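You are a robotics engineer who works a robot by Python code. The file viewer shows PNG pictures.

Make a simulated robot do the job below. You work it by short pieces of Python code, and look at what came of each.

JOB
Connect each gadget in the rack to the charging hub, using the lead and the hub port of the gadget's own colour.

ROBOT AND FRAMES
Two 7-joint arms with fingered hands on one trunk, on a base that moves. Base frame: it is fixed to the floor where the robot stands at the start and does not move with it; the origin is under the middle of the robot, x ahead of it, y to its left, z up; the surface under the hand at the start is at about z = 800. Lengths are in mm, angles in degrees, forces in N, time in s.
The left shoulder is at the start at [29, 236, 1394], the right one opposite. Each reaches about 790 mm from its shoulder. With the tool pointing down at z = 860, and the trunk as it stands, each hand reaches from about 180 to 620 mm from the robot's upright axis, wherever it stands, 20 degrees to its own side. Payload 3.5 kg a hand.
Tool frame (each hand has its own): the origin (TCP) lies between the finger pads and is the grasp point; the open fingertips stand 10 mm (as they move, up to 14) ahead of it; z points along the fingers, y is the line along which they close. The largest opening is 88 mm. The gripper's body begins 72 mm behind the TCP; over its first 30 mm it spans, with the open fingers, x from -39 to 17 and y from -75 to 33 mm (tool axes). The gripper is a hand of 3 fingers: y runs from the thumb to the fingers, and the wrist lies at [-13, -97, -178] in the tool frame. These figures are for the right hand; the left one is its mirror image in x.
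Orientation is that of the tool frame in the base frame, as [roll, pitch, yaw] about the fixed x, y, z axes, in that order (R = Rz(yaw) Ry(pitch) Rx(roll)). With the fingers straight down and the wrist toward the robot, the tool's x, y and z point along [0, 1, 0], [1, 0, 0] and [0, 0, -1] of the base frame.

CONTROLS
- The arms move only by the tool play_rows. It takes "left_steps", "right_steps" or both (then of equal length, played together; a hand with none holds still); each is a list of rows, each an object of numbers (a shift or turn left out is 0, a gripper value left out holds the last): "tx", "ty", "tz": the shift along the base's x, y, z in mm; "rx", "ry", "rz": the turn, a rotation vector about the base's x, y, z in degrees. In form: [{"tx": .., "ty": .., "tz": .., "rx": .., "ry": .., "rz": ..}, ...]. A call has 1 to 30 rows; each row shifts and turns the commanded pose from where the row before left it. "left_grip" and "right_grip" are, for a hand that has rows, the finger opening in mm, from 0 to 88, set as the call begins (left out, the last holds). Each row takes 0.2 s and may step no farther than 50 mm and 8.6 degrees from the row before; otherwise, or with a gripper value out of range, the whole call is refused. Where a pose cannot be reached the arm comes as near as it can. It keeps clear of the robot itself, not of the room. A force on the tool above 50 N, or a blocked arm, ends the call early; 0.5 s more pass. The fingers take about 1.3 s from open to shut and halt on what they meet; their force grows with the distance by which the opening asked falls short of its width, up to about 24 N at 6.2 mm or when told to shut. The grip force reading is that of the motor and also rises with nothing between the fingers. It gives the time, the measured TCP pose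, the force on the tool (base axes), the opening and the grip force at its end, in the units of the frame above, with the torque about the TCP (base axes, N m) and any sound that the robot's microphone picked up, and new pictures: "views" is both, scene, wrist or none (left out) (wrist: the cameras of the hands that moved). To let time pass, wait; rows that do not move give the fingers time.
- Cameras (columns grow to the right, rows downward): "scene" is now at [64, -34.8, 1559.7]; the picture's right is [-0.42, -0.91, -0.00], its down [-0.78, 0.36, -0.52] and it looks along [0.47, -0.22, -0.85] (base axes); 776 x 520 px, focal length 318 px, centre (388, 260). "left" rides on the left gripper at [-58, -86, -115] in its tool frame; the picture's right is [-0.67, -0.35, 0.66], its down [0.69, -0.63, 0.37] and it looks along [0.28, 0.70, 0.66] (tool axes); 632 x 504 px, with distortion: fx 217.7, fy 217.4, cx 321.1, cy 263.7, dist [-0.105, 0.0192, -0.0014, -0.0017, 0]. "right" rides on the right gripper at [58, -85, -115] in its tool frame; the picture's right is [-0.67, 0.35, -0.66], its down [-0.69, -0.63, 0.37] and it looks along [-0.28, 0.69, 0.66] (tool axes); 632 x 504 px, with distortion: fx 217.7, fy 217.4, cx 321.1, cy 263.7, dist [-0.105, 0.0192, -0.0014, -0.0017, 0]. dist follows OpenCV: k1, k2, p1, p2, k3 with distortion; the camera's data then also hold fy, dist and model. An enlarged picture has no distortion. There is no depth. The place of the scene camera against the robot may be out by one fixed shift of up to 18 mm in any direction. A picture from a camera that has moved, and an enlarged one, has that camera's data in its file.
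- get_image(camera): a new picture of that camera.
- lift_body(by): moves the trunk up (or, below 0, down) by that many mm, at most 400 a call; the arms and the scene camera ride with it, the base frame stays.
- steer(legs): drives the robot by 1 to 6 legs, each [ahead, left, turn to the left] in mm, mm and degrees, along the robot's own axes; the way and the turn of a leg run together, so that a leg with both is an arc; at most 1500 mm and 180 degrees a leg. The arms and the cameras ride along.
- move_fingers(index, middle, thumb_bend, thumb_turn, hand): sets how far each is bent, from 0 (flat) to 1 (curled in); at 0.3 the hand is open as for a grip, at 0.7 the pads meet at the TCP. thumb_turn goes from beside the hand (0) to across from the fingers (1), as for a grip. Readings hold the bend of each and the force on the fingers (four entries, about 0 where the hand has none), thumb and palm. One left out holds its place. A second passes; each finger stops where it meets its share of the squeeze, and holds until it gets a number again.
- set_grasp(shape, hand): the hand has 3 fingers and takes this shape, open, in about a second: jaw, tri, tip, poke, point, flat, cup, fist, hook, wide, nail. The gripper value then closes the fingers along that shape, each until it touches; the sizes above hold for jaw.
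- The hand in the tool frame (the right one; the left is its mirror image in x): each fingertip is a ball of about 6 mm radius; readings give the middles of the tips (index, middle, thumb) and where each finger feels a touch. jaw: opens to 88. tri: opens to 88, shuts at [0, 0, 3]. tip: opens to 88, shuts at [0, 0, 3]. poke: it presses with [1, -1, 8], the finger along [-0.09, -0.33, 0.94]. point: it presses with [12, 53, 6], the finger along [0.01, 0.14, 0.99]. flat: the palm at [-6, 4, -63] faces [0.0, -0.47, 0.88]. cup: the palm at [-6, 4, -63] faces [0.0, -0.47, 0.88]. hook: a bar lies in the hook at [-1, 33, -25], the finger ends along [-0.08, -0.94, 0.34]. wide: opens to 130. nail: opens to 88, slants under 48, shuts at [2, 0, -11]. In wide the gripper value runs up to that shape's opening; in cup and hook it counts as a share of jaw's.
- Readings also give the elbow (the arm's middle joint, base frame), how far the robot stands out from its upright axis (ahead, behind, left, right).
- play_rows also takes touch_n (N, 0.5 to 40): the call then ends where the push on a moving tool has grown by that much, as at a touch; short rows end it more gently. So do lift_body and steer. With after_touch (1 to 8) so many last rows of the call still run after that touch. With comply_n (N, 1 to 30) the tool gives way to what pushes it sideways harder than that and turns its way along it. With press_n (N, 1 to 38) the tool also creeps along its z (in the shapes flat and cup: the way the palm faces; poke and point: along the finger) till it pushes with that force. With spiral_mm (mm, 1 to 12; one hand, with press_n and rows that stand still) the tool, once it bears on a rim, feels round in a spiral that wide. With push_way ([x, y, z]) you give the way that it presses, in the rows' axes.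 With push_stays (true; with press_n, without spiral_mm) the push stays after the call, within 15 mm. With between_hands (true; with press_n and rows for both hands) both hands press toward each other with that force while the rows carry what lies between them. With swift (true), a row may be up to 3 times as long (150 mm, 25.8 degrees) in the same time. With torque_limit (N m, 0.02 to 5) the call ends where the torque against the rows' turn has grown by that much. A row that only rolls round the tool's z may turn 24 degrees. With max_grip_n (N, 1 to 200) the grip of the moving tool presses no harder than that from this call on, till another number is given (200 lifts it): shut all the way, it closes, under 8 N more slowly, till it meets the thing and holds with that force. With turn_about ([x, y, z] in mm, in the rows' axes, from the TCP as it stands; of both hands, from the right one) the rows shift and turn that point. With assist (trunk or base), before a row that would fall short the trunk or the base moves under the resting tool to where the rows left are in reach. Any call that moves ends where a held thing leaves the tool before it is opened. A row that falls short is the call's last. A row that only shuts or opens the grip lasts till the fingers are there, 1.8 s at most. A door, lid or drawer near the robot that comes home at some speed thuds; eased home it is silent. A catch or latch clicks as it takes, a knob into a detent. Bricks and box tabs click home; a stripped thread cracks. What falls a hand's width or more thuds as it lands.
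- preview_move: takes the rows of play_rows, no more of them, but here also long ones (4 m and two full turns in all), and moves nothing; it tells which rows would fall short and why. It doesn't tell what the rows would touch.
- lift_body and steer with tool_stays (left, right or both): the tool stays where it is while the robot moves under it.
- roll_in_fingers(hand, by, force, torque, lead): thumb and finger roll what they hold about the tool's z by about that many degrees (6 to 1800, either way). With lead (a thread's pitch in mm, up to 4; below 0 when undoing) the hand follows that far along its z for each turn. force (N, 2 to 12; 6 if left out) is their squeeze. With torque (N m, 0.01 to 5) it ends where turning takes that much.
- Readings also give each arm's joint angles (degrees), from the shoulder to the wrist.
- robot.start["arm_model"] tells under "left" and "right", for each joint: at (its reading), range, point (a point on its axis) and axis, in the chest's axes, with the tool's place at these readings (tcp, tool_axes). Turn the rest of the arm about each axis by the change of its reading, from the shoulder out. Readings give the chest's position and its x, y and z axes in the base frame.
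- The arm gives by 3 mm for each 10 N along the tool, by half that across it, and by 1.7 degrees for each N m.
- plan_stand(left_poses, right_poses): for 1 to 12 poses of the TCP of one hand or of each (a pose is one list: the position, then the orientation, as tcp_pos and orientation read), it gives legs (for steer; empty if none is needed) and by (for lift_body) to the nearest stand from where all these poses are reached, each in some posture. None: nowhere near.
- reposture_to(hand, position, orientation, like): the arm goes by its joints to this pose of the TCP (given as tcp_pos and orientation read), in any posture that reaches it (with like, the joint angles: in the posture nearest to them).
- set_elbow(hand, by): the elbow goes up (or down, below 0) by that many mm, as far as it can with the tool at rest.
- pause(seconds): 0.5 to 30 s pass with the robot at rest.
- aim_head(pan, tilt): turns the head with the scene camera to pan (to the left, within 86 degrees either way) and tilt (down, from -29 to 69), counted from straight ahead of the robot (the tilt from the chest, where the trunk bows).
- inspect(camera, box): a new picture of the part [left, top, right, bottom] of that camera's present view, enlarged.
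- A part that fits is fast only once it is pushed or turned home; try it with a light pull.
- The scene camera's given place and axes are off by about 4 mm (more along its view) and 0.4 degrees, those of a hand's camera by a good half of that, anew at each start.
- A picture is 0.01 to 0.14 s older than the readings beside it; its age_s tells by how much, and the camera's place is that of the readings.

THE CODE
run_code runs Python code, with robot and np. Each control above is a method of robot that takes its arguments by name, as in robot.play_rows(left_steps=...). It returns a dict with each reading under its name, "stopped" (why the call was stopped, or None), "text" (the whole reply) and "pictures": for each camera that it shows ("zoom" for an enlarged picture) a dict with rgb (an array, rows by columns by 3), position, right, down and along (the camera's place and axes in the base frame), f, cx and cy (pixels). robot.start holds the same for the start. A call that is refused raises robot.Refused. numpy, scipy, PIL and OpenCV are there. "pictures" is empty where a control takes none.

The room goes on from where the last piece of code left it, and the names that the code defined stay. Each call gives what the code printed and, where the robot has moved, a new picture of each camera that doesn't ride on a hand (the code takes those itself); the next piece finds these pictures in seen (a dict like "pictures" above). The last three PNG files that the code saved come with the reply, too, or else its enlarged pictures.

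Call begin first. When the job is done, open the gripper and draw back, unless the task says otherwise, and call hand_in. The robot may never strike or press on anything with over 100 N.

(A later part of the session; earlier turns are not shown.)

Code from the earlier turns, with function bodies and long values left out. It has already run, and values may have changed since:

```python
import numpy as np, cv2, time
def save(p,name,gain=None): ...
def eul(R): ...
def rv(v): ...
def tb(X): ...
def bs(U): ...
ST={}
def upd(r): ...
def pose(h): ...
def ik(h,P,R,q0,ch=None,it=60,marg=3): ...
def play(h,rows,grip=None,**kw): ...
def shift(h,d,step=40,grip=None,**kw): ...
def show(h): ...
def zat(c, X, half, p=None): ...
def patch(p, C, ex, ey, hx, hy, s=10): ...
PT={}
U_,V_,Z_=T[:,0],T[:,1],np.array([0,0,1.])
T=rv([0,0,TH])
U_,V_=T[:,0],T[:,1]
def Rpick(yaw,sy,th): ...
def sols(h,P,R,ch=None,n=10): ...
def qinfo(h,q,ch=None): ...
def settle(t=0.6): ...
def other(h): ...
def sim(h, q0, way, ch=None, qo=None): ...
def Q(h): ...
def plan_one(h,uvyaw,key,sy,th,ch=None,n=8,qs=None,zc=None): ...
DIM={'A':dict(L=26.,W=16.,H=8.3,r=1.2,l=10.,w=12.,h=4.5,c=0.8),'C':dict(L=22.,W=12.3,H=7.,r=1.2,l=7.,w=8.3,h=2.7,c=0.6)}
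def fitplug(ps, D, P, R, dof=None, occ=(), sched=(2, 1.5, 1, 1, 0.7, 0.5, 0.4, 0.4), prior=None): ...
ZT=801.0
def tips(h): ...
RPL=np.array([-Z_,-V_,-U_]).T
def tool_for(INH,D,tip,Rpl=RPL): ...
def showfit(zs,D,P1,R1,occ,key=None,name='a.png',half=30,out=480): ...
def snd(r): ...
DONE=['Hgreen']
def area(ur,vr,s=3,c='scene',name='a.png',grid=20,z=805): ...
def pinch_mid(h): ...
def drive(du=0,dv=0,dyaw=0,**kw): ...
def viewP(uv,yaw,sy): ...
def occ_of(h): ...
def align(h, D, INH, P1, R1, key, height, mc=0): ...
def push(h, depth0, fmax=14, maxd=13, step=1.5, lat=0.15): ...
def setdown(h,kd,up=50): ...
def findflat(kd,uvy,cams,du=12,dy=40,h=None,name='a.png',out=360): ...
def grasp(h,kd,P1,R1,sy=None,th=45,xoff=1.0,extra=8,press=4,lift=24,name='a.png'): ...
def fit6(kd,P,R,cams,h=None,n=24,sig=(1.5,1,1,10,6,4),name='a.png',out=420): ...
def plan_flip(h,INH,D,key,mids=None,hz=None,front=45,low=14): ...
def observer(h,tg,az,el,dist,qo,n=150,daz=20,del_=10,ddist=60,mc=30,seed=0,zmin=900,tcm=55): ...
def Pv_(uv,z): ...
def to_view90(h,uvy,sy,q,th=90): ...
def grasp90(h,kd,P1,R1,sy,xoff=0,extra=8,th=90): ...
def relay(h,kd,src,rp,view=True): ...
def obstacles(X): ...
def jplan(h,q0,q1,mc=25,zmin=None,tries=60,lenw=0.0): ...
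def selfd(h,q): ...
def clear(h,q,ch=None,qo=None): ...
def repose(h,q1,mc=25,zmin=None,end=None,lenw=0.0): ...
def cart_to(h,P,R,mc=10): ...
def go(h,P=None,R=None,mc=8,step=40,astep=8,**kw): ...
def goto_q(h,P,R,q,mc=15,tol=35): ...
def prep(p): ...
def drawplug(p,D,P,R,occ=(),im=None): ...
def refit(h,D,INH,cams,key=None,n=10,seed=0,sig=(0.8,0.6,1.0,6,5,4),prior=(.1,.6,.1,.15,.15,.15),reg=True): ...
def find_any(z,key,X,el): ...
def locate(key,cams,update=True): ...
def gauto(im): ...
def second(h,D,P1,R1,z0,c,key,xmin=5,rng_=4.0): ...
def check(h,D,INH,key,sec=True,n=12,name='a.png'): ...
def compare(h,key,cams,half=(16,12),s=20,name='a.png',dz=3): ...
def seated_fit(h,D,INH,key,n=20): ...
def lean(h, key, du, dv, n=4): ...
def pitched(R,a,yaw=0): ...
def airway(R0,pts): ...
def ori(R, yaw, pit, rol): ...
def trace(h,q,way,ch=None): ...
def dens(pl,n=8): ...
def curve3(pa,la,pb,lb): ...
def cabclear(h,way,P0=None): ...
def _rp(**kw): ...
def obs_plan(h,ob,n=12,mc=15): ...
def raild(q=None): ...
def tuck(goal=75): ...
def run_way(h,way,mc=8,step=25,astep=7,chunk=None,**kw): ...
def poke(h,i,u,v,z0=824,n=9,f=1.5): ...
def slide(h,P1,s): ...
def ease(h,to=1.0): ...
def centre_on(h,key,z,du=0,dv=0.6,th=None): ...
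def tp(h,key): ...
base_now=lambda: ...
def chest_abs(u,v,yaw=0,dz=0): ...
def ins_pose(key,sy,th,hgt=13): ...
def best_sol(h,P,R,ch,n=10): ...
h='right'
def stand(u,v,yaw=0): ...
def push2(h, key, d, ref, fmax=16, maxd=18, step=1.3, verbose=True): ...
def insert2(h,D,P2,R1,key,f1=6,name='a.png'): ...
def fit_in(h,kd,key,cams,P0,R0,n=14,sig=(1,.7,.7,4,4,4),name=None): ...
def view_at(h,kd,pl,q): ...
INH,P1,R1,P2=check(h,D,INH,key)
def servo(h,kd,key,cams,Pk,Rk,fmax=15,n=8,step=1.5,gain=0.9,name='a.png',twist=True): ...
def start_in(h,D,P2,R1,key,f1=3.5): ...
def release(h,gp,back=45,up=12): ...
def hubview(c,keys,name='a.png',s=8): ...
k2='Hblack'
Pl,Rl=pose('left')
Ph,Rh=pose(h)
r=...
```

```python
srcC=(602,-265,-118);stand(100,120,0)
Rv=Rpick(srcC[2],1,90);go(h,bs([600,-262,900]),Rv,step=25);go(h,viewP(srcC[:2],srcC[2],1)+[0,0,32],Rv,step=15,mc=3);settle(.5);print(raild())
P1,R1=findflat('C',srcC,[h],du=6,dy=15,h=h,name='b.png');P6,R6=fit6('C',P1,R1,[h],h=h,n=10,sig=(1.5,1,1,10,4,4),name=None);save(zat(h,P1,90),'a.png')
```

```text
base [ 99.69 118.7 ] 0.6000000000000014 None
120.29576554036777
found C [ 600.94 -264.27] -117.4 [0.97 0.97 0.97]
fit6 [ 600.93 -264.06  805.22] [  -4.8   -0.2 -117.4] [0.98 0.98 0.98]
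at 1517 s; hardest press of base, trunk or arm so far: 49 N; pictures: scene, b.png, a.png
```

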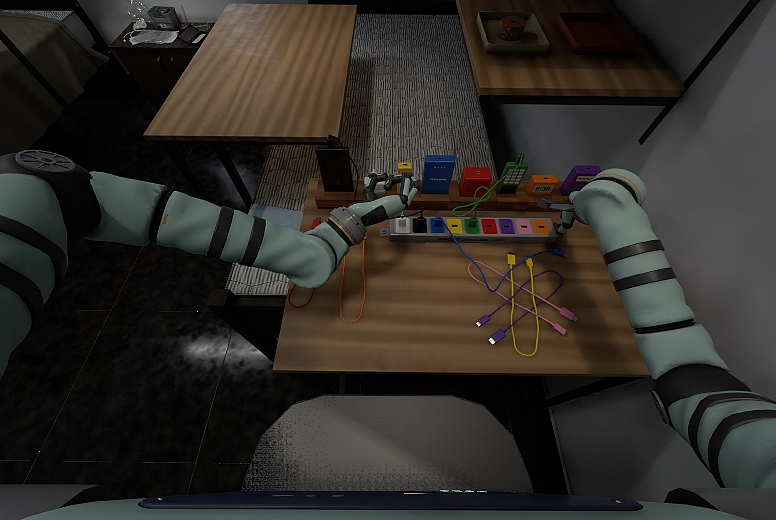

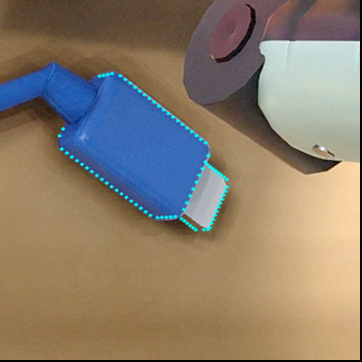

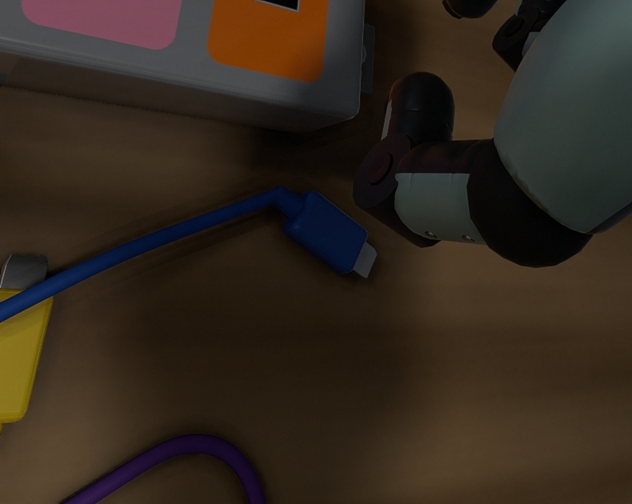

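```python
grasp90(h,'C',P1,R1,1,xoff=2);print(ST[h+'_width'],ST[h+'_finger forces']);R0=pose(h)[1]
run_way(h,[(bs([590,-262,870]),R0),(bs([540,-200,890]),rv(Z_*20)@R0)],step=12,astep=5,mc=3)
drive(-40,200,0);show(h)
way=[(bs([470,100,880]),rv(Z_*85)@R0),(bs([490,120,850]),rv(Z_*100)@R0),(bs([572,112,835]),rv(Z_*100)@R0)];trace(h,Q(h),way)
```

```text
STOP stopped in row 9 (right hand): the force on the tool changed by as much as was asked; the commanded pose now lies on the row's line, as far along as the tool got
tips [ 614.54 -273.81  806.25  586.12 -259.13  808.26] F [ 0.03 -0.71  2.27] [2.7, 0.1, 0.1, 0.0, 0.0, 0.1]
 touches [[612.9, -269.6, 800.3], None, None]
closed [ 608.19 -269.33  805.65  588.68 -261.35  807.06] 9.6 [10.5, 0.0, 0.0, 0.1, 9.6, 0.0]
6.7 [19.7, 0.0, 0.0, 0.0, 19.8, 0.0]
base [ 63.79 315.57] 0.20000000000000107 None
right tb [498.93  -3.48 890.7 ] z [-0.01  0.   -1.  ] y [ 0.99 -0.13 -0.01] F [-0.7, -1.1, 0.1] w 6.8 ff [20.4, 0.0, 0.0, 0.1, 20.3, 0.0] q [  6.  34.  -5. 116.  48. -93.  56.] elb [137. -91. 995.]
[470. 100. 880.] True (22, 'cam-forearm') 28 [ 14.  45. -19. 109.  85. -79.  -5.]
[490. 120. 850.] True (11, 'cam-forearm') 41 [ 21.  41. -24.  96.  94. -81. -24.]
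[572. 112. 835.] True (7, 'cam-forearm') 56 [ 34.  33. -24.  71.  97. -82. -37.]
at 1539 s; hardest press of base, trunk or arm so far: 49 N; pictures: scene
```

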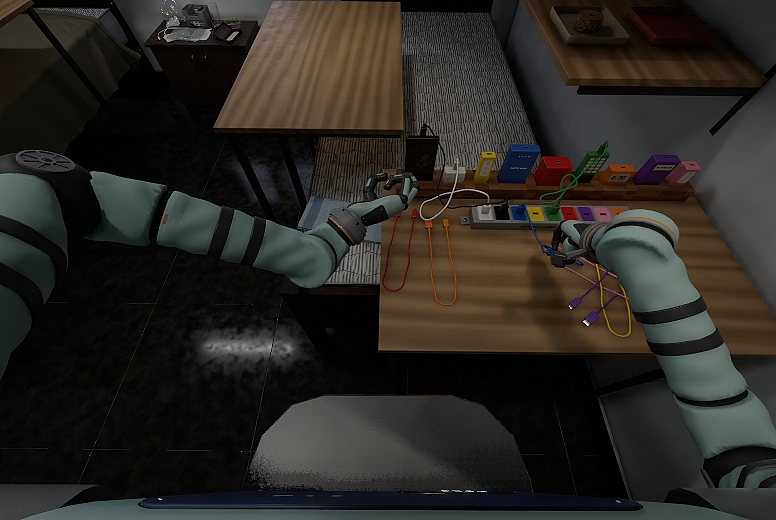

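```python
run_way(h,way,step=12,astep=5,mc=-3);setdown(h,'C',up=60);settle(.6)
go(h,bs([560,-60,980]),rv(Z_*20)@R0,step=25,mc=-3);area((360,700),(-160,240),s=2.3)
```

```text
STOP stopped in row 6 (right hand): the force on the tool changed by as much as was asked; the commanded pose now lies on the row's line, as far along as the tool got
at 1556 s; hardest press of base, trunk or arm so far: 49 N; pictures: scene, a.png
```

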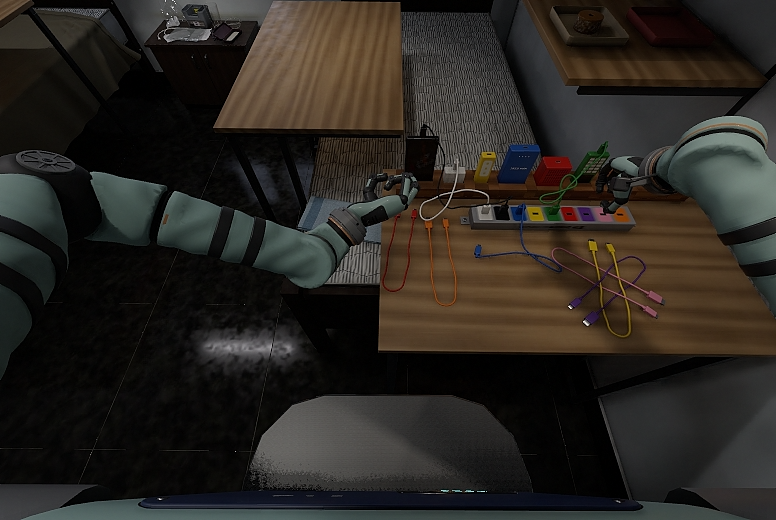

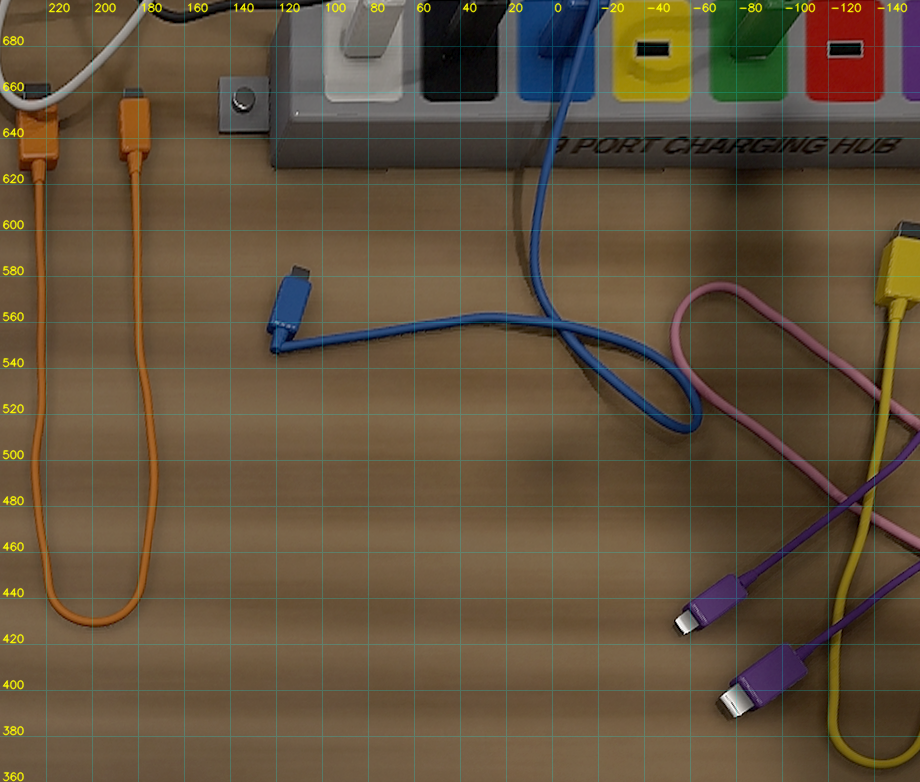

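```python
def sweep(h,a,b,Rv,z0=860):
    play(h,[{}]*5,grip=3);mid=Rv@pinch_mid(h)
    go(h,bs([*a,z0+40])-mid,Rv,step=25,mc=-3);go(h,bs([*a,820])-mid,Rv,step=10,mc=-10,touch_n=3)
    r=play(h,[dict(tz=-1.5)]*9,touch_n=2);shift(h,[0,0,1.2]);print((tips(h)@T)[[0,2]])
    r=shift(h,bs([b[0]-a[0],b[1]-a[1],0]),step=7,touch_n=4);shift(h,[0,0,55],step=10);settle(.6)
sweep(h,(580,58),(522,62),Rpick(0,-1,90));play(h,[{}]*3,grip=20)
area((480,640),(-60,160),s=4.2,c=h,z=803)
```

```text
[[584.73  51.15 807.69]
 [583.93  65.85 809.22]]
at 1574 s; hardest press of base, trunk or arm so far: 49 N; pictures: scene, a.png
```

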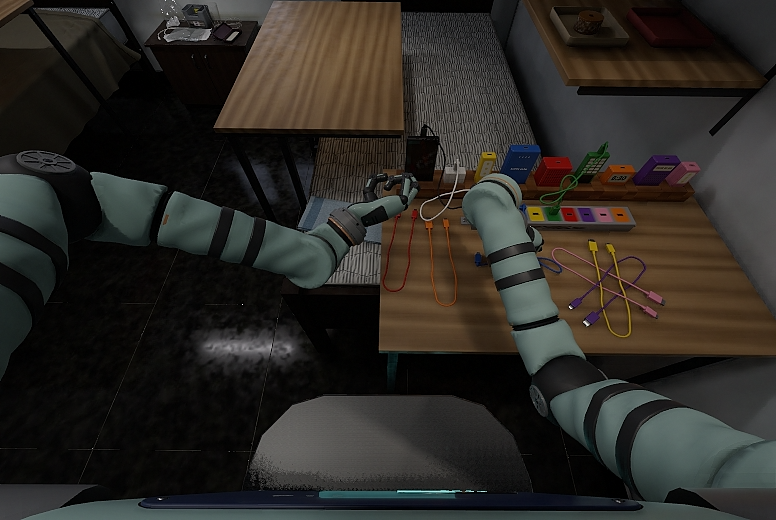

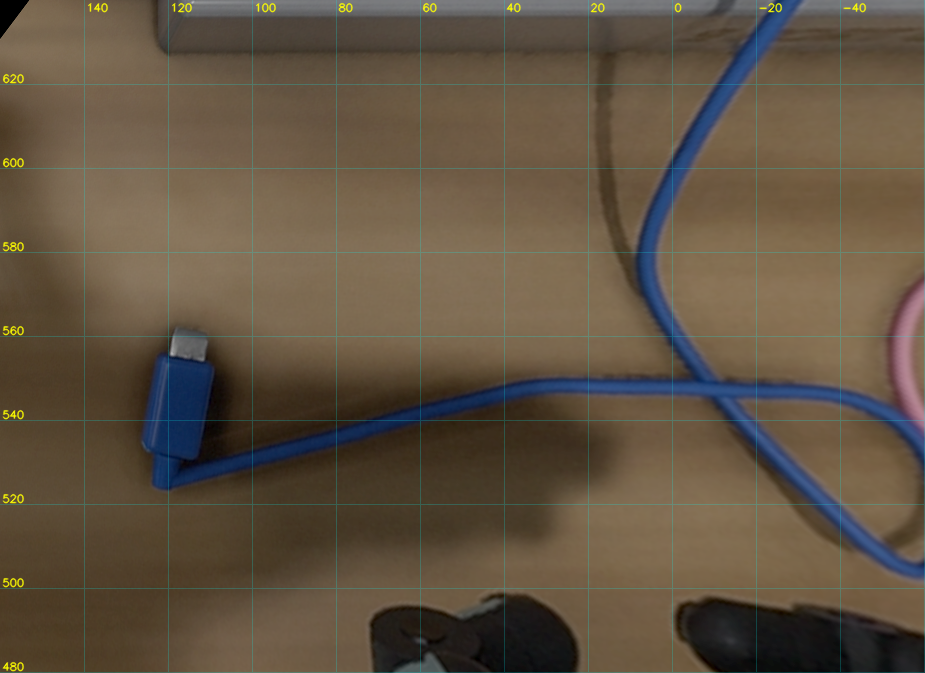

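```python
kd='C';key='Gblue';D=DIM[kd];pl=(543,118,-7)
print(ST['right_bend'],ST['right_fingertips']);r=upd(robot.move_fingers(middle=1,hand='right'));print(r['right_bend'],r['right_fingertips'],r['right_shape'])
for st in((64,340,0),(80,370,0),(100,380,0)):
    print(st);o=plan_one(h,pl,key,-1,45,chest_abs(*st),n=20);o=[x for x in o if abs(x[2][2])<100 and x[1]];o.sort(key=lambda x:-min(x[5][0],2*x[6],x[4][0]+15))
    for x in o[:1]: print(x[1],x[2],x[3],x[4:])
```

```text
[0.71, 0.93, 0.5, 1.0] [[2.1, 16.1, -9.5], [-7.2, -3.2, -39.9], [2.1, -16.1, -11.3]]
[0.71, 1.0, 0.5, 1.0] [[2.1, 16.1, -9.5], [-8.8, -5.6, -48.1], [2.6, -17.3, -11.9]] fingers
(64, 340, 0)
(80, 370, 0)
True [ 16.  21. -36. 102. 104. 126. -79.] [  74.   43. -114.   20.    0.   64.    7.] ((26.189242575843195, 'knuckle-table'), (40.33042083922441, 'thumb-Gblue'), 18)
(100, 380, 0)
True [  8.  14. -27. 106. 100. 116. -83.] [  73.   53. -105.   37.   -6.   54.    9.] ((26.189761363999764, 'knuckle-table'), (40.27062233999055, 'thumb-Gblue'), 25)
at 1575 s; hardest press of base, trunk or arm so far: 49 N; pictures: scene
```

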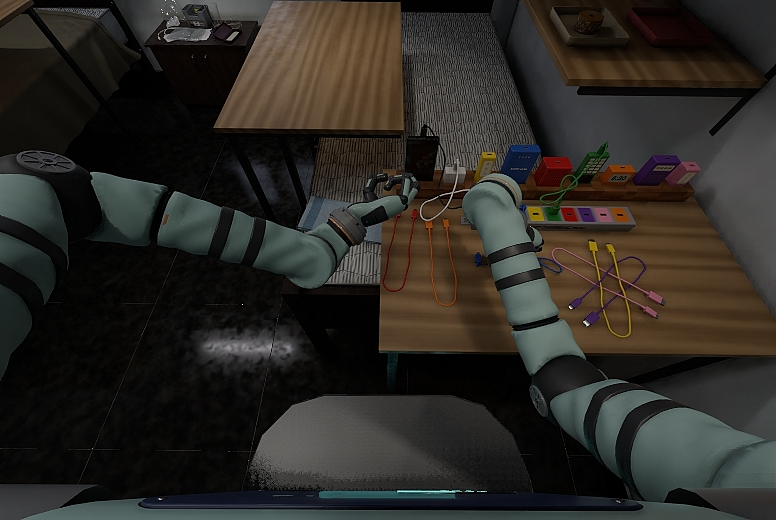

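```python
r=play(h,[{}]*1,grip=0,max_grip_n=12);print(r['right_shape'],r['right_bend'],r['right_fingertips'])
r=play(h,[{}]*3,grip=20,max_grip_n=200);print(r['right_shape'],r['right_bend'],r['right_fingertips'])
r=play('left',[{}]*3,grip=24);r=play('left',[{}]*3,grip=20);print(r['left_shape'],r['left_bend'],r['left_fingertips'])
```

```text
nail [0.76, 0.93, 0.55, 1.0] [[2.7, 3.9, -10.4], [-7.3, -2.6, -39.9], [1.4, -5.8, -10.6]]
nail [0.71, 0.93, 0.5, 1.0] [[2.1, 15.9, -10.2], [-7.4, -3.9, -39.6], [1.6, -17.2, -11.1]]
nail [0.72, 0.93, 0.5, 1.0] [[-2.2, 14.9, -11.2], [6.7, -2.9, -39.6], [-2.9, -14.9, -11.8]]
at 1580 s; hardest press of base, trunk or arm so far: 49 N; pictures: scene
```

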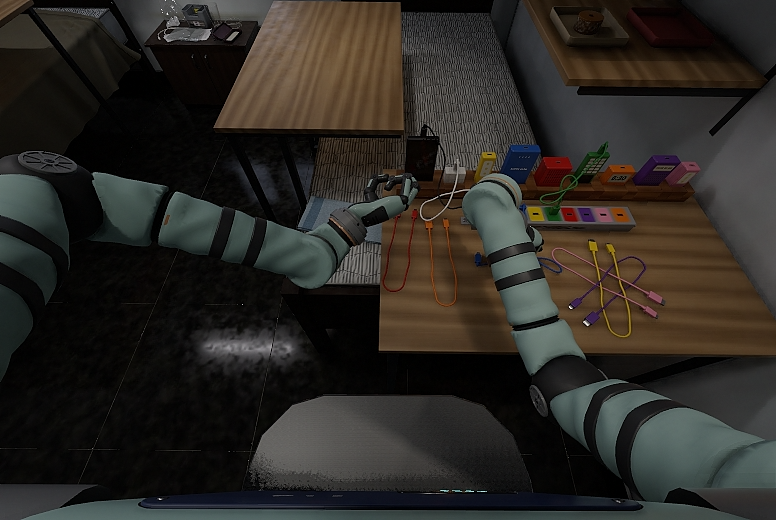

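```python
go(h,bs([560,0,950]));stand(100,380,0)
P1,R1=view_at(h,kd,pl,np.array([10,16,-29,106,100,118,-82.]));P6,R6=fit6('C',P1,R1,[h],h=h,n=10,sig=(1.5,1,1,10,4,4),name=None)
assert abs(eul(T.T@R6)[0])<26
INH=grasp(h,kd,P1,R1,th=49,xoff=1.0,name='a.png');print('in-hand angle',np.degrees(np.arccos(INH[1][2,0])))
```

```text
base [100.33 379.72] 0.10000000000000142 None
path 4 (36.223770831954425, 'elbow-trunk') [517.  65. 911.] [ 706.  307. 1392.]
posture differs [ 58.  73. -48. 114.  33. -47. 138.] [ 37.  30.   0. 113.  48. -73.  87.]
again posture
path 2 (58.68502336482332, 'cam-forearm') [517.  90. 911.] [ 676.  335. 1252.]
posture differs [ 64.  67. -72. 117.  80.  37.  32.] [ 40.  54. -40. 116.  54.  11.  60.]
again posture
path 2 (56.4220574618662, 'cam-forearm') [517. 103. 911.] [ 614.  340. 1233.]
posture differs [  74.   58.  -92.  120.  -36.  -99. -134.] [ 44.  50. -57. 118.  85.  66. -10.]
again posture
Traceback (most recent call last):
  File "code268", line 2, in <module>
    P1,R1=view_at(h,kd,pl,np.array([10,16,-29,106,100,118,-82.]));P6,R6=fit6('C',P1,R1,[h],h=h,n=10,sig=(1.5,1,1,10,4,4),name=None)
          ~~~~~~~^^^^^^^^^^^^^^^^^^^^^^^^^^^^^^^^^^^^^^^^^^^^^^^^
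  File "code251", line 10, in view_at
    return findflat(kd,pl,[h],du=5,dy=12,h=h,name='b.png')
ValueError: need at least one array to concatenate
at 1594 s; hardest press of base, trunk or arm so far: 49 N; pictures: scene, 2559_zoom.png
```

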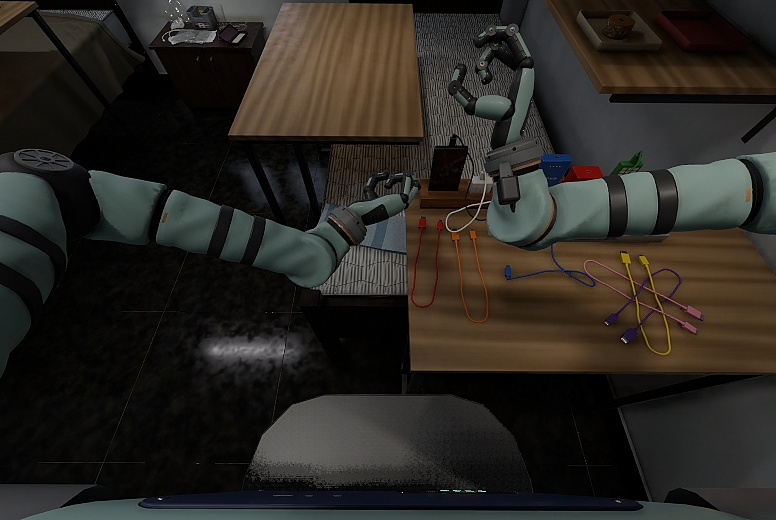

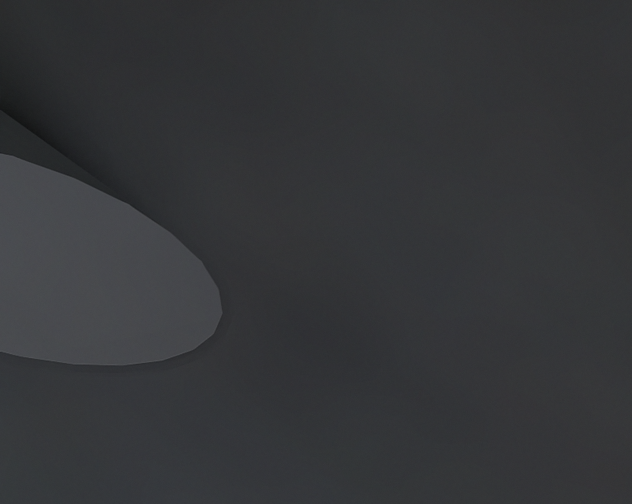

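```python
show(h);show('left')
def direct(h,P,R,like):
    q,ok=ik(h,P,R,np.array(like,float));print('aim',q.round(),ok,clear(h,q,qo=Q(other(h))),round(qinfo(h,q)[0]))
    assert ok
    r=upd(robot.reposture_to(hand=h,position=[float(x) for x in P],orientation=[float(x) for x in eul(R)],like=[float(x) for x in q]));print(r['stopped'],Q(h).round())
Rv=Rpick(-7,-1,45)
for P_ in ([560,80,1000],[560,60,1040]):
    for q in sols(h,bs(P_),Rv,n=16):
        if q[5]>0 and abs(q[2])<100: print(P_,q.round(),clear(h,q),round(qinfo(h,q)[0]),sim(h,q,[(viewP(pl[:2],pl[2],-1),Rv)])[:3])
```

```text
right tb [ 584.33  301.78 1230.2 ] z [0.48 0.81 0.34] y [ 0.54 -0.58  0.61] F [-0.8, -0.6, -0.5] w 20.1 ff [0.1, 0.0, 0.0, 0.0, 0.1, 0.1] q [  74.   58.  -92.  120.  -36.  -99. -134.] elb [ 385.  -42. 1221.]
left tb [ 614.42  369.9  1031.3 ] z [ 0.98 -0.16  0.11] y [-0.18 -0.96  0.23] F [0.7, 0.6, -0.8] w 20.2 ff [0.1, 0.1, 0.0, 0.0, 0.0, 0.0] q [  73.   39. -104.  102.   94.   71. -142.] elb [ 414.  723. 1171.]
[560, 80, 1000] [  16.   12.  -13.  122.   92.  133. -119.] (85.87204921918288, 'fore-trunk') 22 (array([  2.16,  18.44, -30.28, 108.11, 102.41, 113.46, -75.28]), True, (56.18905443742233, 'knuckle-table'))
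[560, 80, 1000] [  23.   33.  -28.  123.   90.  161. -118.] (147.4241970267184, 'fore-trunk') 3 (array([ 13.02,  32.98, -46.4 , 108.71, 107.87, 129.87, -68.52]), True, (56.188438181563015, 'knuckle-table'))
[560, 80, 1000] [ 64.  62. -80. 124. 148. 148. -53.] (42.96626194391689, 'cam-forearm') 16 (array([ 45.55,  47.07, -87.46, 109.57, 135.16, 139.59, -37.71]), True, (38.78381847343185, 'cam-forearm'))
[560, 60, 1040] [  21.  -19.   11.  126.   92.  103. -131.] (-32.902796648396404, 'elbow-trunk') 4 (array([ -7.63, -12.23,  -6.69, 107.47,  97.83,  78.56, -82.05]), True, (-48.72544805677029, 'elbow-trunk'))
[560, 60, 1040] [  22.   25.  -14.  126.   85.  157. -133.] (138.6822611783426, 'elbow-table') 7 (array([ 10.09,  29.89, -42.33, 108.56, 106.27, 126.44, -70.45]), True, (56.18828315160658, 'knuckle-table'))
[560, 60, 1040] [  22.   27.  -16.  126.   84.  161. -134.] (143.40395604455358, 'elbow-table') 3 (array([ 11.71,  31.66, -44.61, 108.64, 107.15, 128.42, -69.39]), True, (56.18860093501826, 'knuckle-table'))
at 1594 s; hardest press of base, trunk or arm so far: 49 N; pictures: none, as the robot has not moved
```

```python
Pl,Rl=pose('left');go('left',Pl+bs([-20,110,0]),Rl)
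direct(h,bs([560,80,1000]),Rv,[16,12,-13,122,92,133,-119]);show(h)
```

```text
aim [  15.   12.  -13.  122.   92.  133. -118.] True (86.33096405746204, 'fore-trunk') 22
None [  15.   10.  -12.  123.   91.  131. -118.]
right tb [559.86  79.68 999.7 ] z [ 0.7  -0.09 -0.71] y [-0.12 -0.99 -0.  ] F [-0.4, -0.9, -0.2] w 20.1 ff [0.0, 0.1, 0.0, 0.0, 0.0, 0.0] q [  15.   10.  -12.  123.   91.  131. -118.] elb [220.  99. 954.]
at 1600 s; hardest press of base, trunk or arm so far: 49 N; pictures: scene
```

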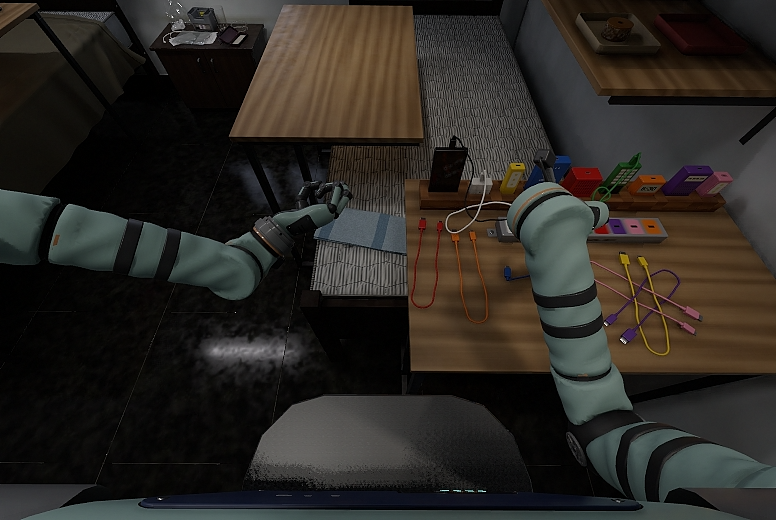

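```python
def view2(h,kd,pl,th=45):
    sy=1 if h=='left' else -1
    go(h,viewP(pl[:2],pl[2],sy),Rpick(pl[2],sy,th),step=25);settle(.5)
    P1,R1=findflat(kd,pl,[h],du=6,dy=14,h=h,name='b.png');P6,R6=fit6(kd,P1,R1,[h],h=h,n=8,sig=(1.5,1,1,10,4,4),name=None);return P1,R1,eul(T.T@R6)[0]
P1,R1,rol=view2(h,kd,pl);assert abs(rol)<26
INH=grasp(h,kd,P1,R1,th=49,xoff=1.0,name='a.png');print('in-hand angle',np.degrees(np.arccos(INH[1][2,0])))
```

```text
found C [544.11 119.35] -10.6 [0.98 0.98 0.98]
fit6 [544.05 119.5  805.43] [  3.3   1.6 -11.1] [0.99 0.99 0.99]
STOP stopped in row 9 (right hand): the force on the tool changed by as much as was asked; the commanded pose now lies on the row's line, as far along as the tool got
tips [543.12 104.95 806.49 547.92 137.52 806.2 ] F [-0.15 -0.35  3.1 ] [1.0, 1.1, 0.0, 0.0, 0.9, 0.1]
 touches [[543.5, 106.7, 799.1], [529.3, 121.2, 804.5], [549.9, 138.6, 799.6]]
closed [543.61 111.02 806.47 546.8  131.78 806.88] 8.9 [9.7, 0.1, 0.0, 0.0, 9.6, 0.0]
fit [0.91 0.91 0.91] [0.97] moved [ 1.14 -0.47 -1.12] [ 6.8  1.8 -3.5] tips [[2.5, -10.6, 2.3], [-2.2, 11.0, 0.9]] reg []
 w 6.2 10.8
in-hand angle 47.162648169849305
at 1617 s; hardest press of base, trunk or arm so far: 49 N; pictures: scene, b.png, a.png
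```

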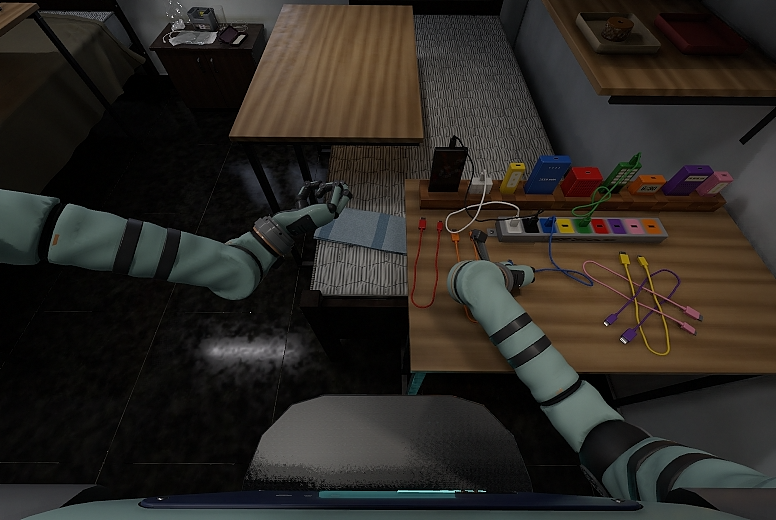

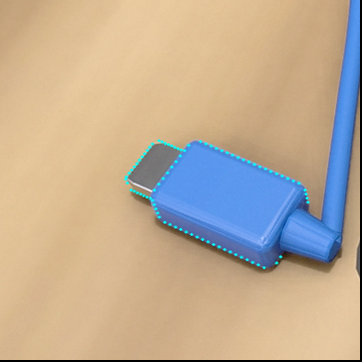

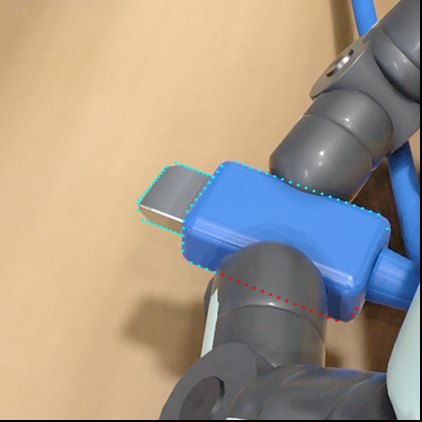

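```python
def seat(h,D,INH):
    z=tips(h)[[0,2],2].mean();shift(h,[0,0,-(z-ZT-6-5)],step=6)
    r=play(h,[dict(tz=-1.2)]*8,touch_n=2);r=play(h,[{}]*4,press_n=5,push_way=[0,0,-1]);print(r[h+'_finger forces'])
    play(h,[dict(tz=4)]*5);settle(.5)
    INH,P1,R1,zs,occ=refit(h,D,INH,[h],n=20,sig=(1,.6,1,5,6,4));showfit(zs,D,P1,R1,occ,half=26);print('in-hand angle',np.degrees(np.arccos(INH[1][2,0])));return INH
INH=seat(h,D,INH)
fp=plan_flip(h,INH,D,key,mids=[[560,40,990],[590,30,1000]],hz=900,front=60,low=25);fp=[x for x in fp if x[1]];print(cabclear(h,fp[0][2]))
```

```text
STOP stopped in row 6 (right hand): the force on the tool changed by as much as was asked; the commanded pose now lies on the row's line, as far along as the tool got
[25.4, 0.0, 0.1, 0.0, 28.0, 0.0]
fit [0.93 0.92 0.92] [0.95] moved [-0.29  0.01 -0.31] [-3.4  0.3  2.6] tips [[2.1, -9.0, 1.1], [-1.3, 10.4, 0.1]] reg []
in-hand angle 47.115116442671635
19.692749628056404 True (array([  69.,   41., -104.,   13.,  -10.,   71.,    1.]), (24.37440181609275, 'thumb-Gblue'), 11)
18.674427164725664 True (array([  69.,   41., -105.,   13.,   -9.,   71.,    0.]), (24.374397157790817, 'thumb-Gblue'), 11)
5.0 False (array([ 70.,  29., 112.,  13., 129.,  87.,  -7.]), (24.36710248330722, 'thumb-Gblue'), 3)
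[(82, 'black', 'thumb'), (96, 'black', 'thumb'), (108, 'black', 'thumb'), (124, 'black', 'knuckle'), (139, 'black', 'knuckle'), (85, 'green', 'thumb'), (75, 'green', 'cam')]
at 1623 s; hardest press of base, trunk or arm so far: 49 N; pictures: scene, a.png
```

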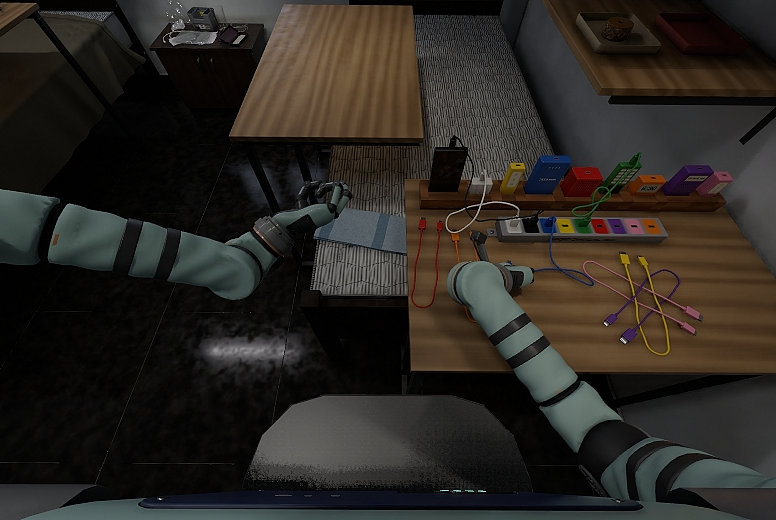

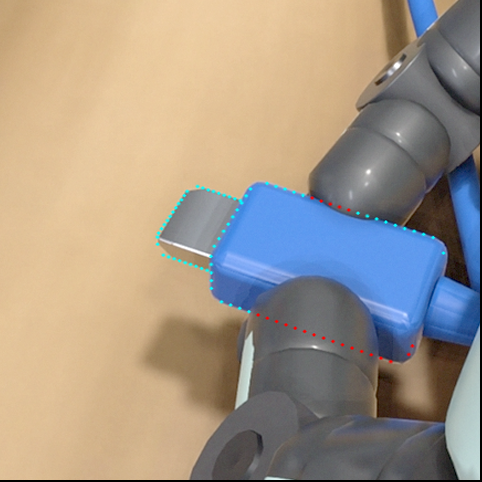

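```python
run_way(h,fp[0][2][:-2],step=18,astep=6)
r=upd(robot.steer(legs=[[30,-90,0]],tool_stays='right'));print(r['stopped'],base_now());show(h)
run_way(h,fp[0][2][-2:-1],step=15);settle(.5)
INH,P1,R1,zs,occ=refit(h,D,INH,[h],key,reg=False)
Pt,Rt=tool_for(INH,D,PT[key]+[0,0,10]);s=sim(h,Q(h),[(Pt+[0,0,12],Rt),(Pt,Rt),(Pt-[0,0,22],Rt)]);print(s)
ob=observer('left',PT[key]+[0,0,8],108,14,250,s[0],n=500,daz=12,del_=5,mc=20);op=obs_plan('left',ob,n=12)
run_way('left',op[0][1],mc=10,step=40,astep=8);settle(.5);locate(key,['left','scene',h]);save(zat('left',PT[key]+bs([-40,0,0]),130),'a.png')
```

```text
stopped in leg 1: the robot was blocked (the scanner: something stands in the base's way); the commanded pose is now the measured one [123.74 311.71]
right tb [560.33  41.62 989.1 ] z [ 0.73  0.04 -0.68] y [-0.07  1.   -0.02] F [-0.1, -0.1, 0.3] w 5.3 ff [12.3, 0.0, 0.0, 0.1, 12.2, 0.1] q [ 68.  93. -96. 123.  11.   3.   4.] elb [ 263. -210. 1288.]
fit [0.98 0.98 0.97] [0.97] moved [ 1.06 -0.52  0.68] [-3.9 -2.2  8.5] tips [[0.6, -9.0, 2.7], [-0.4, 9.9, 1.9]] reg []
  tip-port [-60.72  -1.76  25.84] ang [-3.7 -2.1  8.3]
(array([ 68.94,  56.77, -96.85,  56.54,   7.92,  38.73,   0.93]), True, (19.352670139172183, 'thumb-Gblue'), np.float64(45.09162875674164))
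obs [ 716.  145. 1066.] [  86.   13. -107.   61.   86.   49. -115.] ((67.14414952176604, 'cam-Gblack'), 110, 9, 278)
obs [ 721.  111. 1068.] [  84.    5. -105.   51.   92.   48. -121.] ((69.5171743652537, 'cam-Gblack'), 114, 10, 241)
way [ 716.  145. 1066.] [  86.   13. -108.   61.   87.   50. -115.] ((53.99038898030906, 'cam-cables'), np.float64(35.63640057393964), (80, 'black', 'cam'), (110, 9, 278))
way [ 674.   97. 1035.] [  84.    4. -112.   49.   73.   50. -136.] ((40.295896199662224, 'knuckle-other knuckle'), np.float64(25.856787085569067), (56, 'black', 'cam'), (111, 9, 250))
left el 11 score 0.89 du -1.61 rest [-0.    0.11 -0.54]
scene el 38 score 0.93 du -0.24 rest [ 0.   -0.5   0.31]
right el 21 score 0.94 du 2.48 rest [-0.    0.71  0.88]
at 1645 s; hardest press of base, trunk or arm so far: 49 N; pictures: scene, a.png
```

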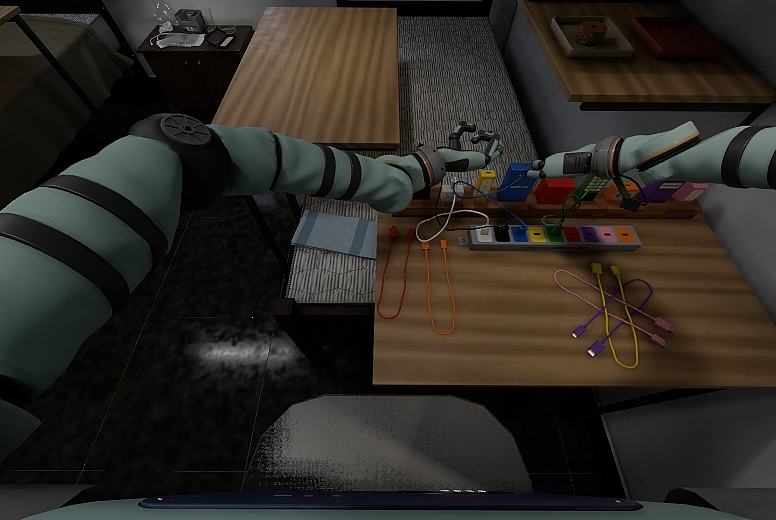

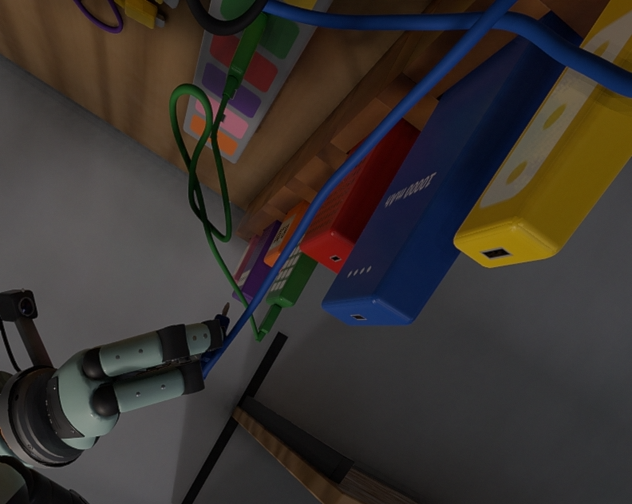

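```python
run_way(h,[(Pt+[0,0,12],Rt),(Pt,Rt)],step=8,mc=3);settle(.5)
INH,P1,R1,zs,occ=refit(h,D,INH,[h,'left'],key,reg=False);align(h,D,INH,P1,R1,key,6)
INH,P1,R1,P2=check(h,D,INH,key)
```

```text
fit [0.7  0.68 0.67] [0.9, 0.45] moved [-0.3   0.84  0.95] [-7.7 -1.3  0.5] tips [[0.9, -10.0, 0.4], [-0.0, 8.9, 2.2]] reg []
  tip-port [-2.11 -1.12 10.15] ang [-7.4 -1.4  0.9]
fit [0.95 0.94 0.94] [0.97] moved [ 0.31 -0.76 -1.25] [ 5.3  0.6 -0.6] tips [[0.7, -9.1, 2.5], [-0.5, 9.9, 2.5]] reg [array([ 0.65, -1.71, -1.22])]
  tip-port [1.85 0.28 5.95] ang [ 4.9  0.7 -0.7]
second view: score 0.81 slide -0.40 across -0.00 reg [1.39 0.4  0.66] tip-port [1.51 0.09 6.02]
at 1650 s; hardest press of base, trunk or arm so far: 49 N; pictures: scene, a.png
```

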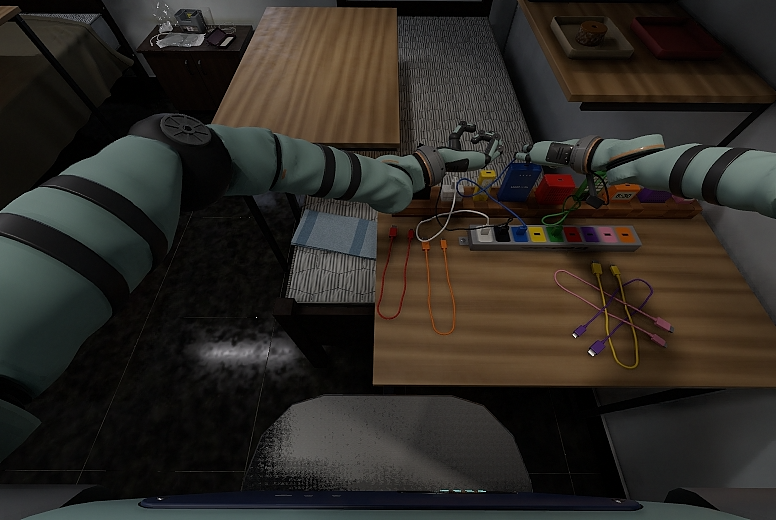

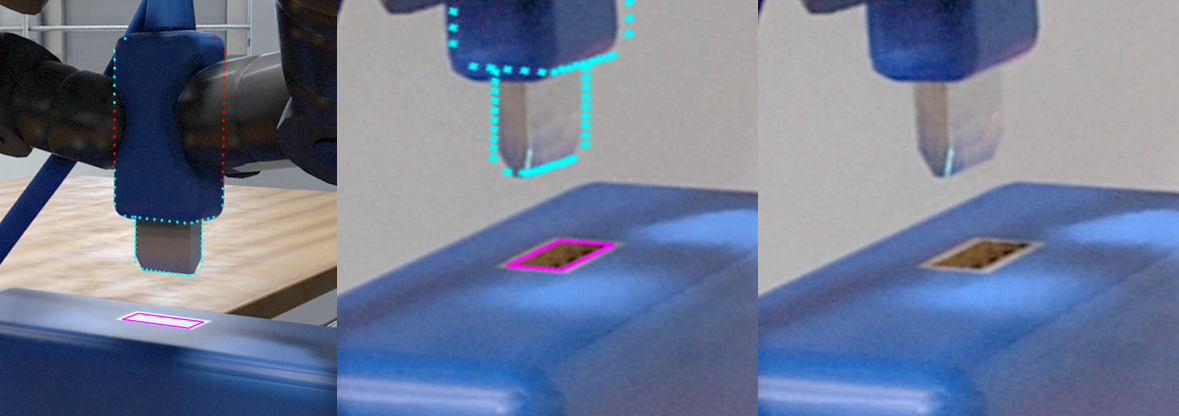

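```python
def fit_sep(h,kd,key,cams,P0,R0,n=6,sig=(1.2,.8,.8,2.5,2.5,2.5),name=None,quiet=False):
    D=DIM[kd];oc=occ_of(h);rg=np.random.default_rng(0);A=[];b=[];ims=[];out=[]
    for c in cams:
        z=zat(c,PT[key]+[0,0,12],65 if c=='scene' else 53);z['zmin']=PT[key][2]+1.5;best=[]
        for i in range(n):
            dd=rg.normal(0,1,6)*sig*(i>0);P1,R1,s=fitplug([z],D,P0+R0@dd[:3],R0@rv(dd[3:]),occ=oc,prior=(.1,.3,.3,.15,.05,.05),sched=(1.5,1,1,.7,.5,.4,.4));best.append((s,P1,R1))
        s,P1,R1=max(best,key=lambda x:x[0]);X=PT[key]+[0,0,14];v=X-z['position'];v/=np.linalg.norm(v);ex=np.cross(v,Z_);ex/=np.linalg.norm(ex)
        wgt=float(np.clip((s-0.45)/0.3,0.05,1));A.append(wgt*tb(ex)[:2]);b.append(wgt*np.degrees(-R1[:,0]@ex));out.append((s,P1,R1,b[-1]/wgt))
        ims.append(gauto(patch(dict(z,rgb=drawplug(z,D,P1,R1,oc)),X,ex,np.cross(v,ex),20,22,10)))
    s,P1,R1,_=out[0];l0=np.degrees(-tb(R1[:,0])[:2]);A=np.vstack([A,0.25*np.eye(2)]);b=np.r_[b,0.25*l0];l=np.linalg.lstsq(A,b,rcond=None)[0];tw=eul(RPL.T@R1)[0]
    Rk=rv(V_*l[0]-U_*l[1])@RPL@rv([tw,0,0]);dep=(P1+R1[:,0]*(D['L']/2+D['l'])-PT[key])[2]
    print('in port: scores',[round(float(o[0]),2) for o in out],'seen',[round(float(o[3]),1) for o in out],'lean u %.1f v %.1f twist %.1f depth %.1f'%(*l,tw,dep))
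    if name: save(np.hstack(ims),name)
    return P1,Rk
fit_joint=fit_in;fit_in=fit_sep
align(h,D,INH,P2,R1,key,5);INH,P1,R1,P2=check(h,D,INH,key)
```

```text
fit [0.98 0.98 0.97] [0.98] moved [-0.03 -0.01  0.11] [ 3.8 -0.4  0.6] tips [[0.6, -8.9, 3.0], [-0.3, 10.1, 1.8]] reg [array([ 0.24, -0.8 , -1.07])]
  tip-port [1.51 0.22 4.49] ang [ 3.8 -0.6  0.6]
second view: score 0.74 slide -1.60 across -0.00 reg [1.46 0.43 0.64] tip-port [ 0.22 -0.67  4.82]
at 1651 s; hardest press of base, trunk or arm so far: 49 N; pictures: scene, a.png
```

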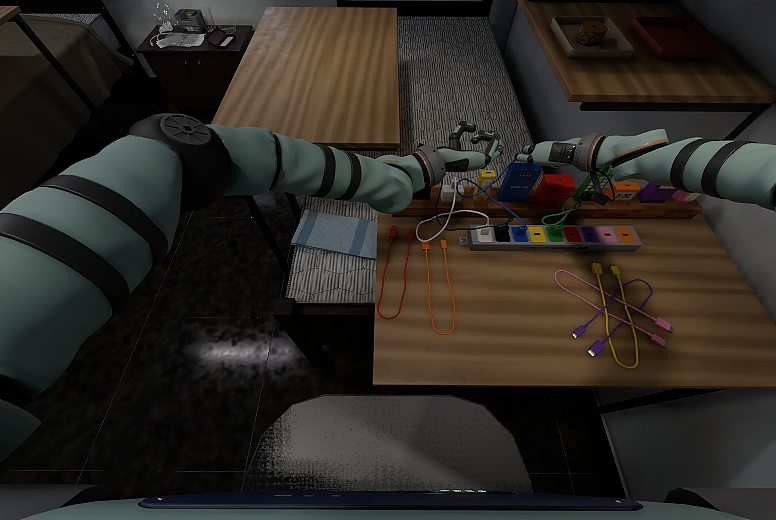

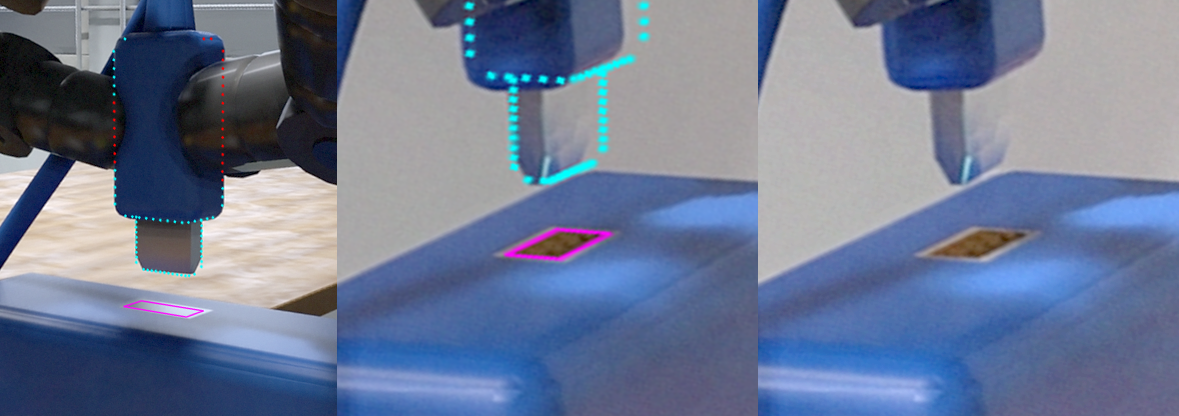

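```python
def twist(h,key,a,n=3):
    piv=PT[key]-pose(h)[0];play(h,[dict(rz=a/n)]*n+[{}]*2,turn_about=[float(x) for x in piv]);settle(.5)
twist(h,key,-6.5);INH,P1,R1,P2=check(h,D,INH,key);compare(h,key,[h,'left'],half=(11,11),s=22,name='b.png',dz=5)
```

```text
fit [0.98 0.98 0.97] [0.98] moved [ 0.05  0.04 -0.03] [ 1.1 -0.7  0.2] tips [[0.6, -8.9, 3.2], [-0.3, 10.1, 1.6]] reg [None]
  tip-port [-0.04  0.75  5.76] ang [11.5 -1.1  0.4]
second view: score 0.73 slide -1.00 across 0.90 reg [1.37 0.38 0.69] tip-port [-0.91  0.29  5.96]
right right is [ 0.47 -0.88  0.  ] view [ 0.87  0.46 -0.21]
left right is [-0.93 -0.36  0.  ] view [ 0.36 -0.92 -0.17]
at 1653 s; hardest press of base, trunk or arm so far: 49 N; pictures: scene, a.png, b.png
```

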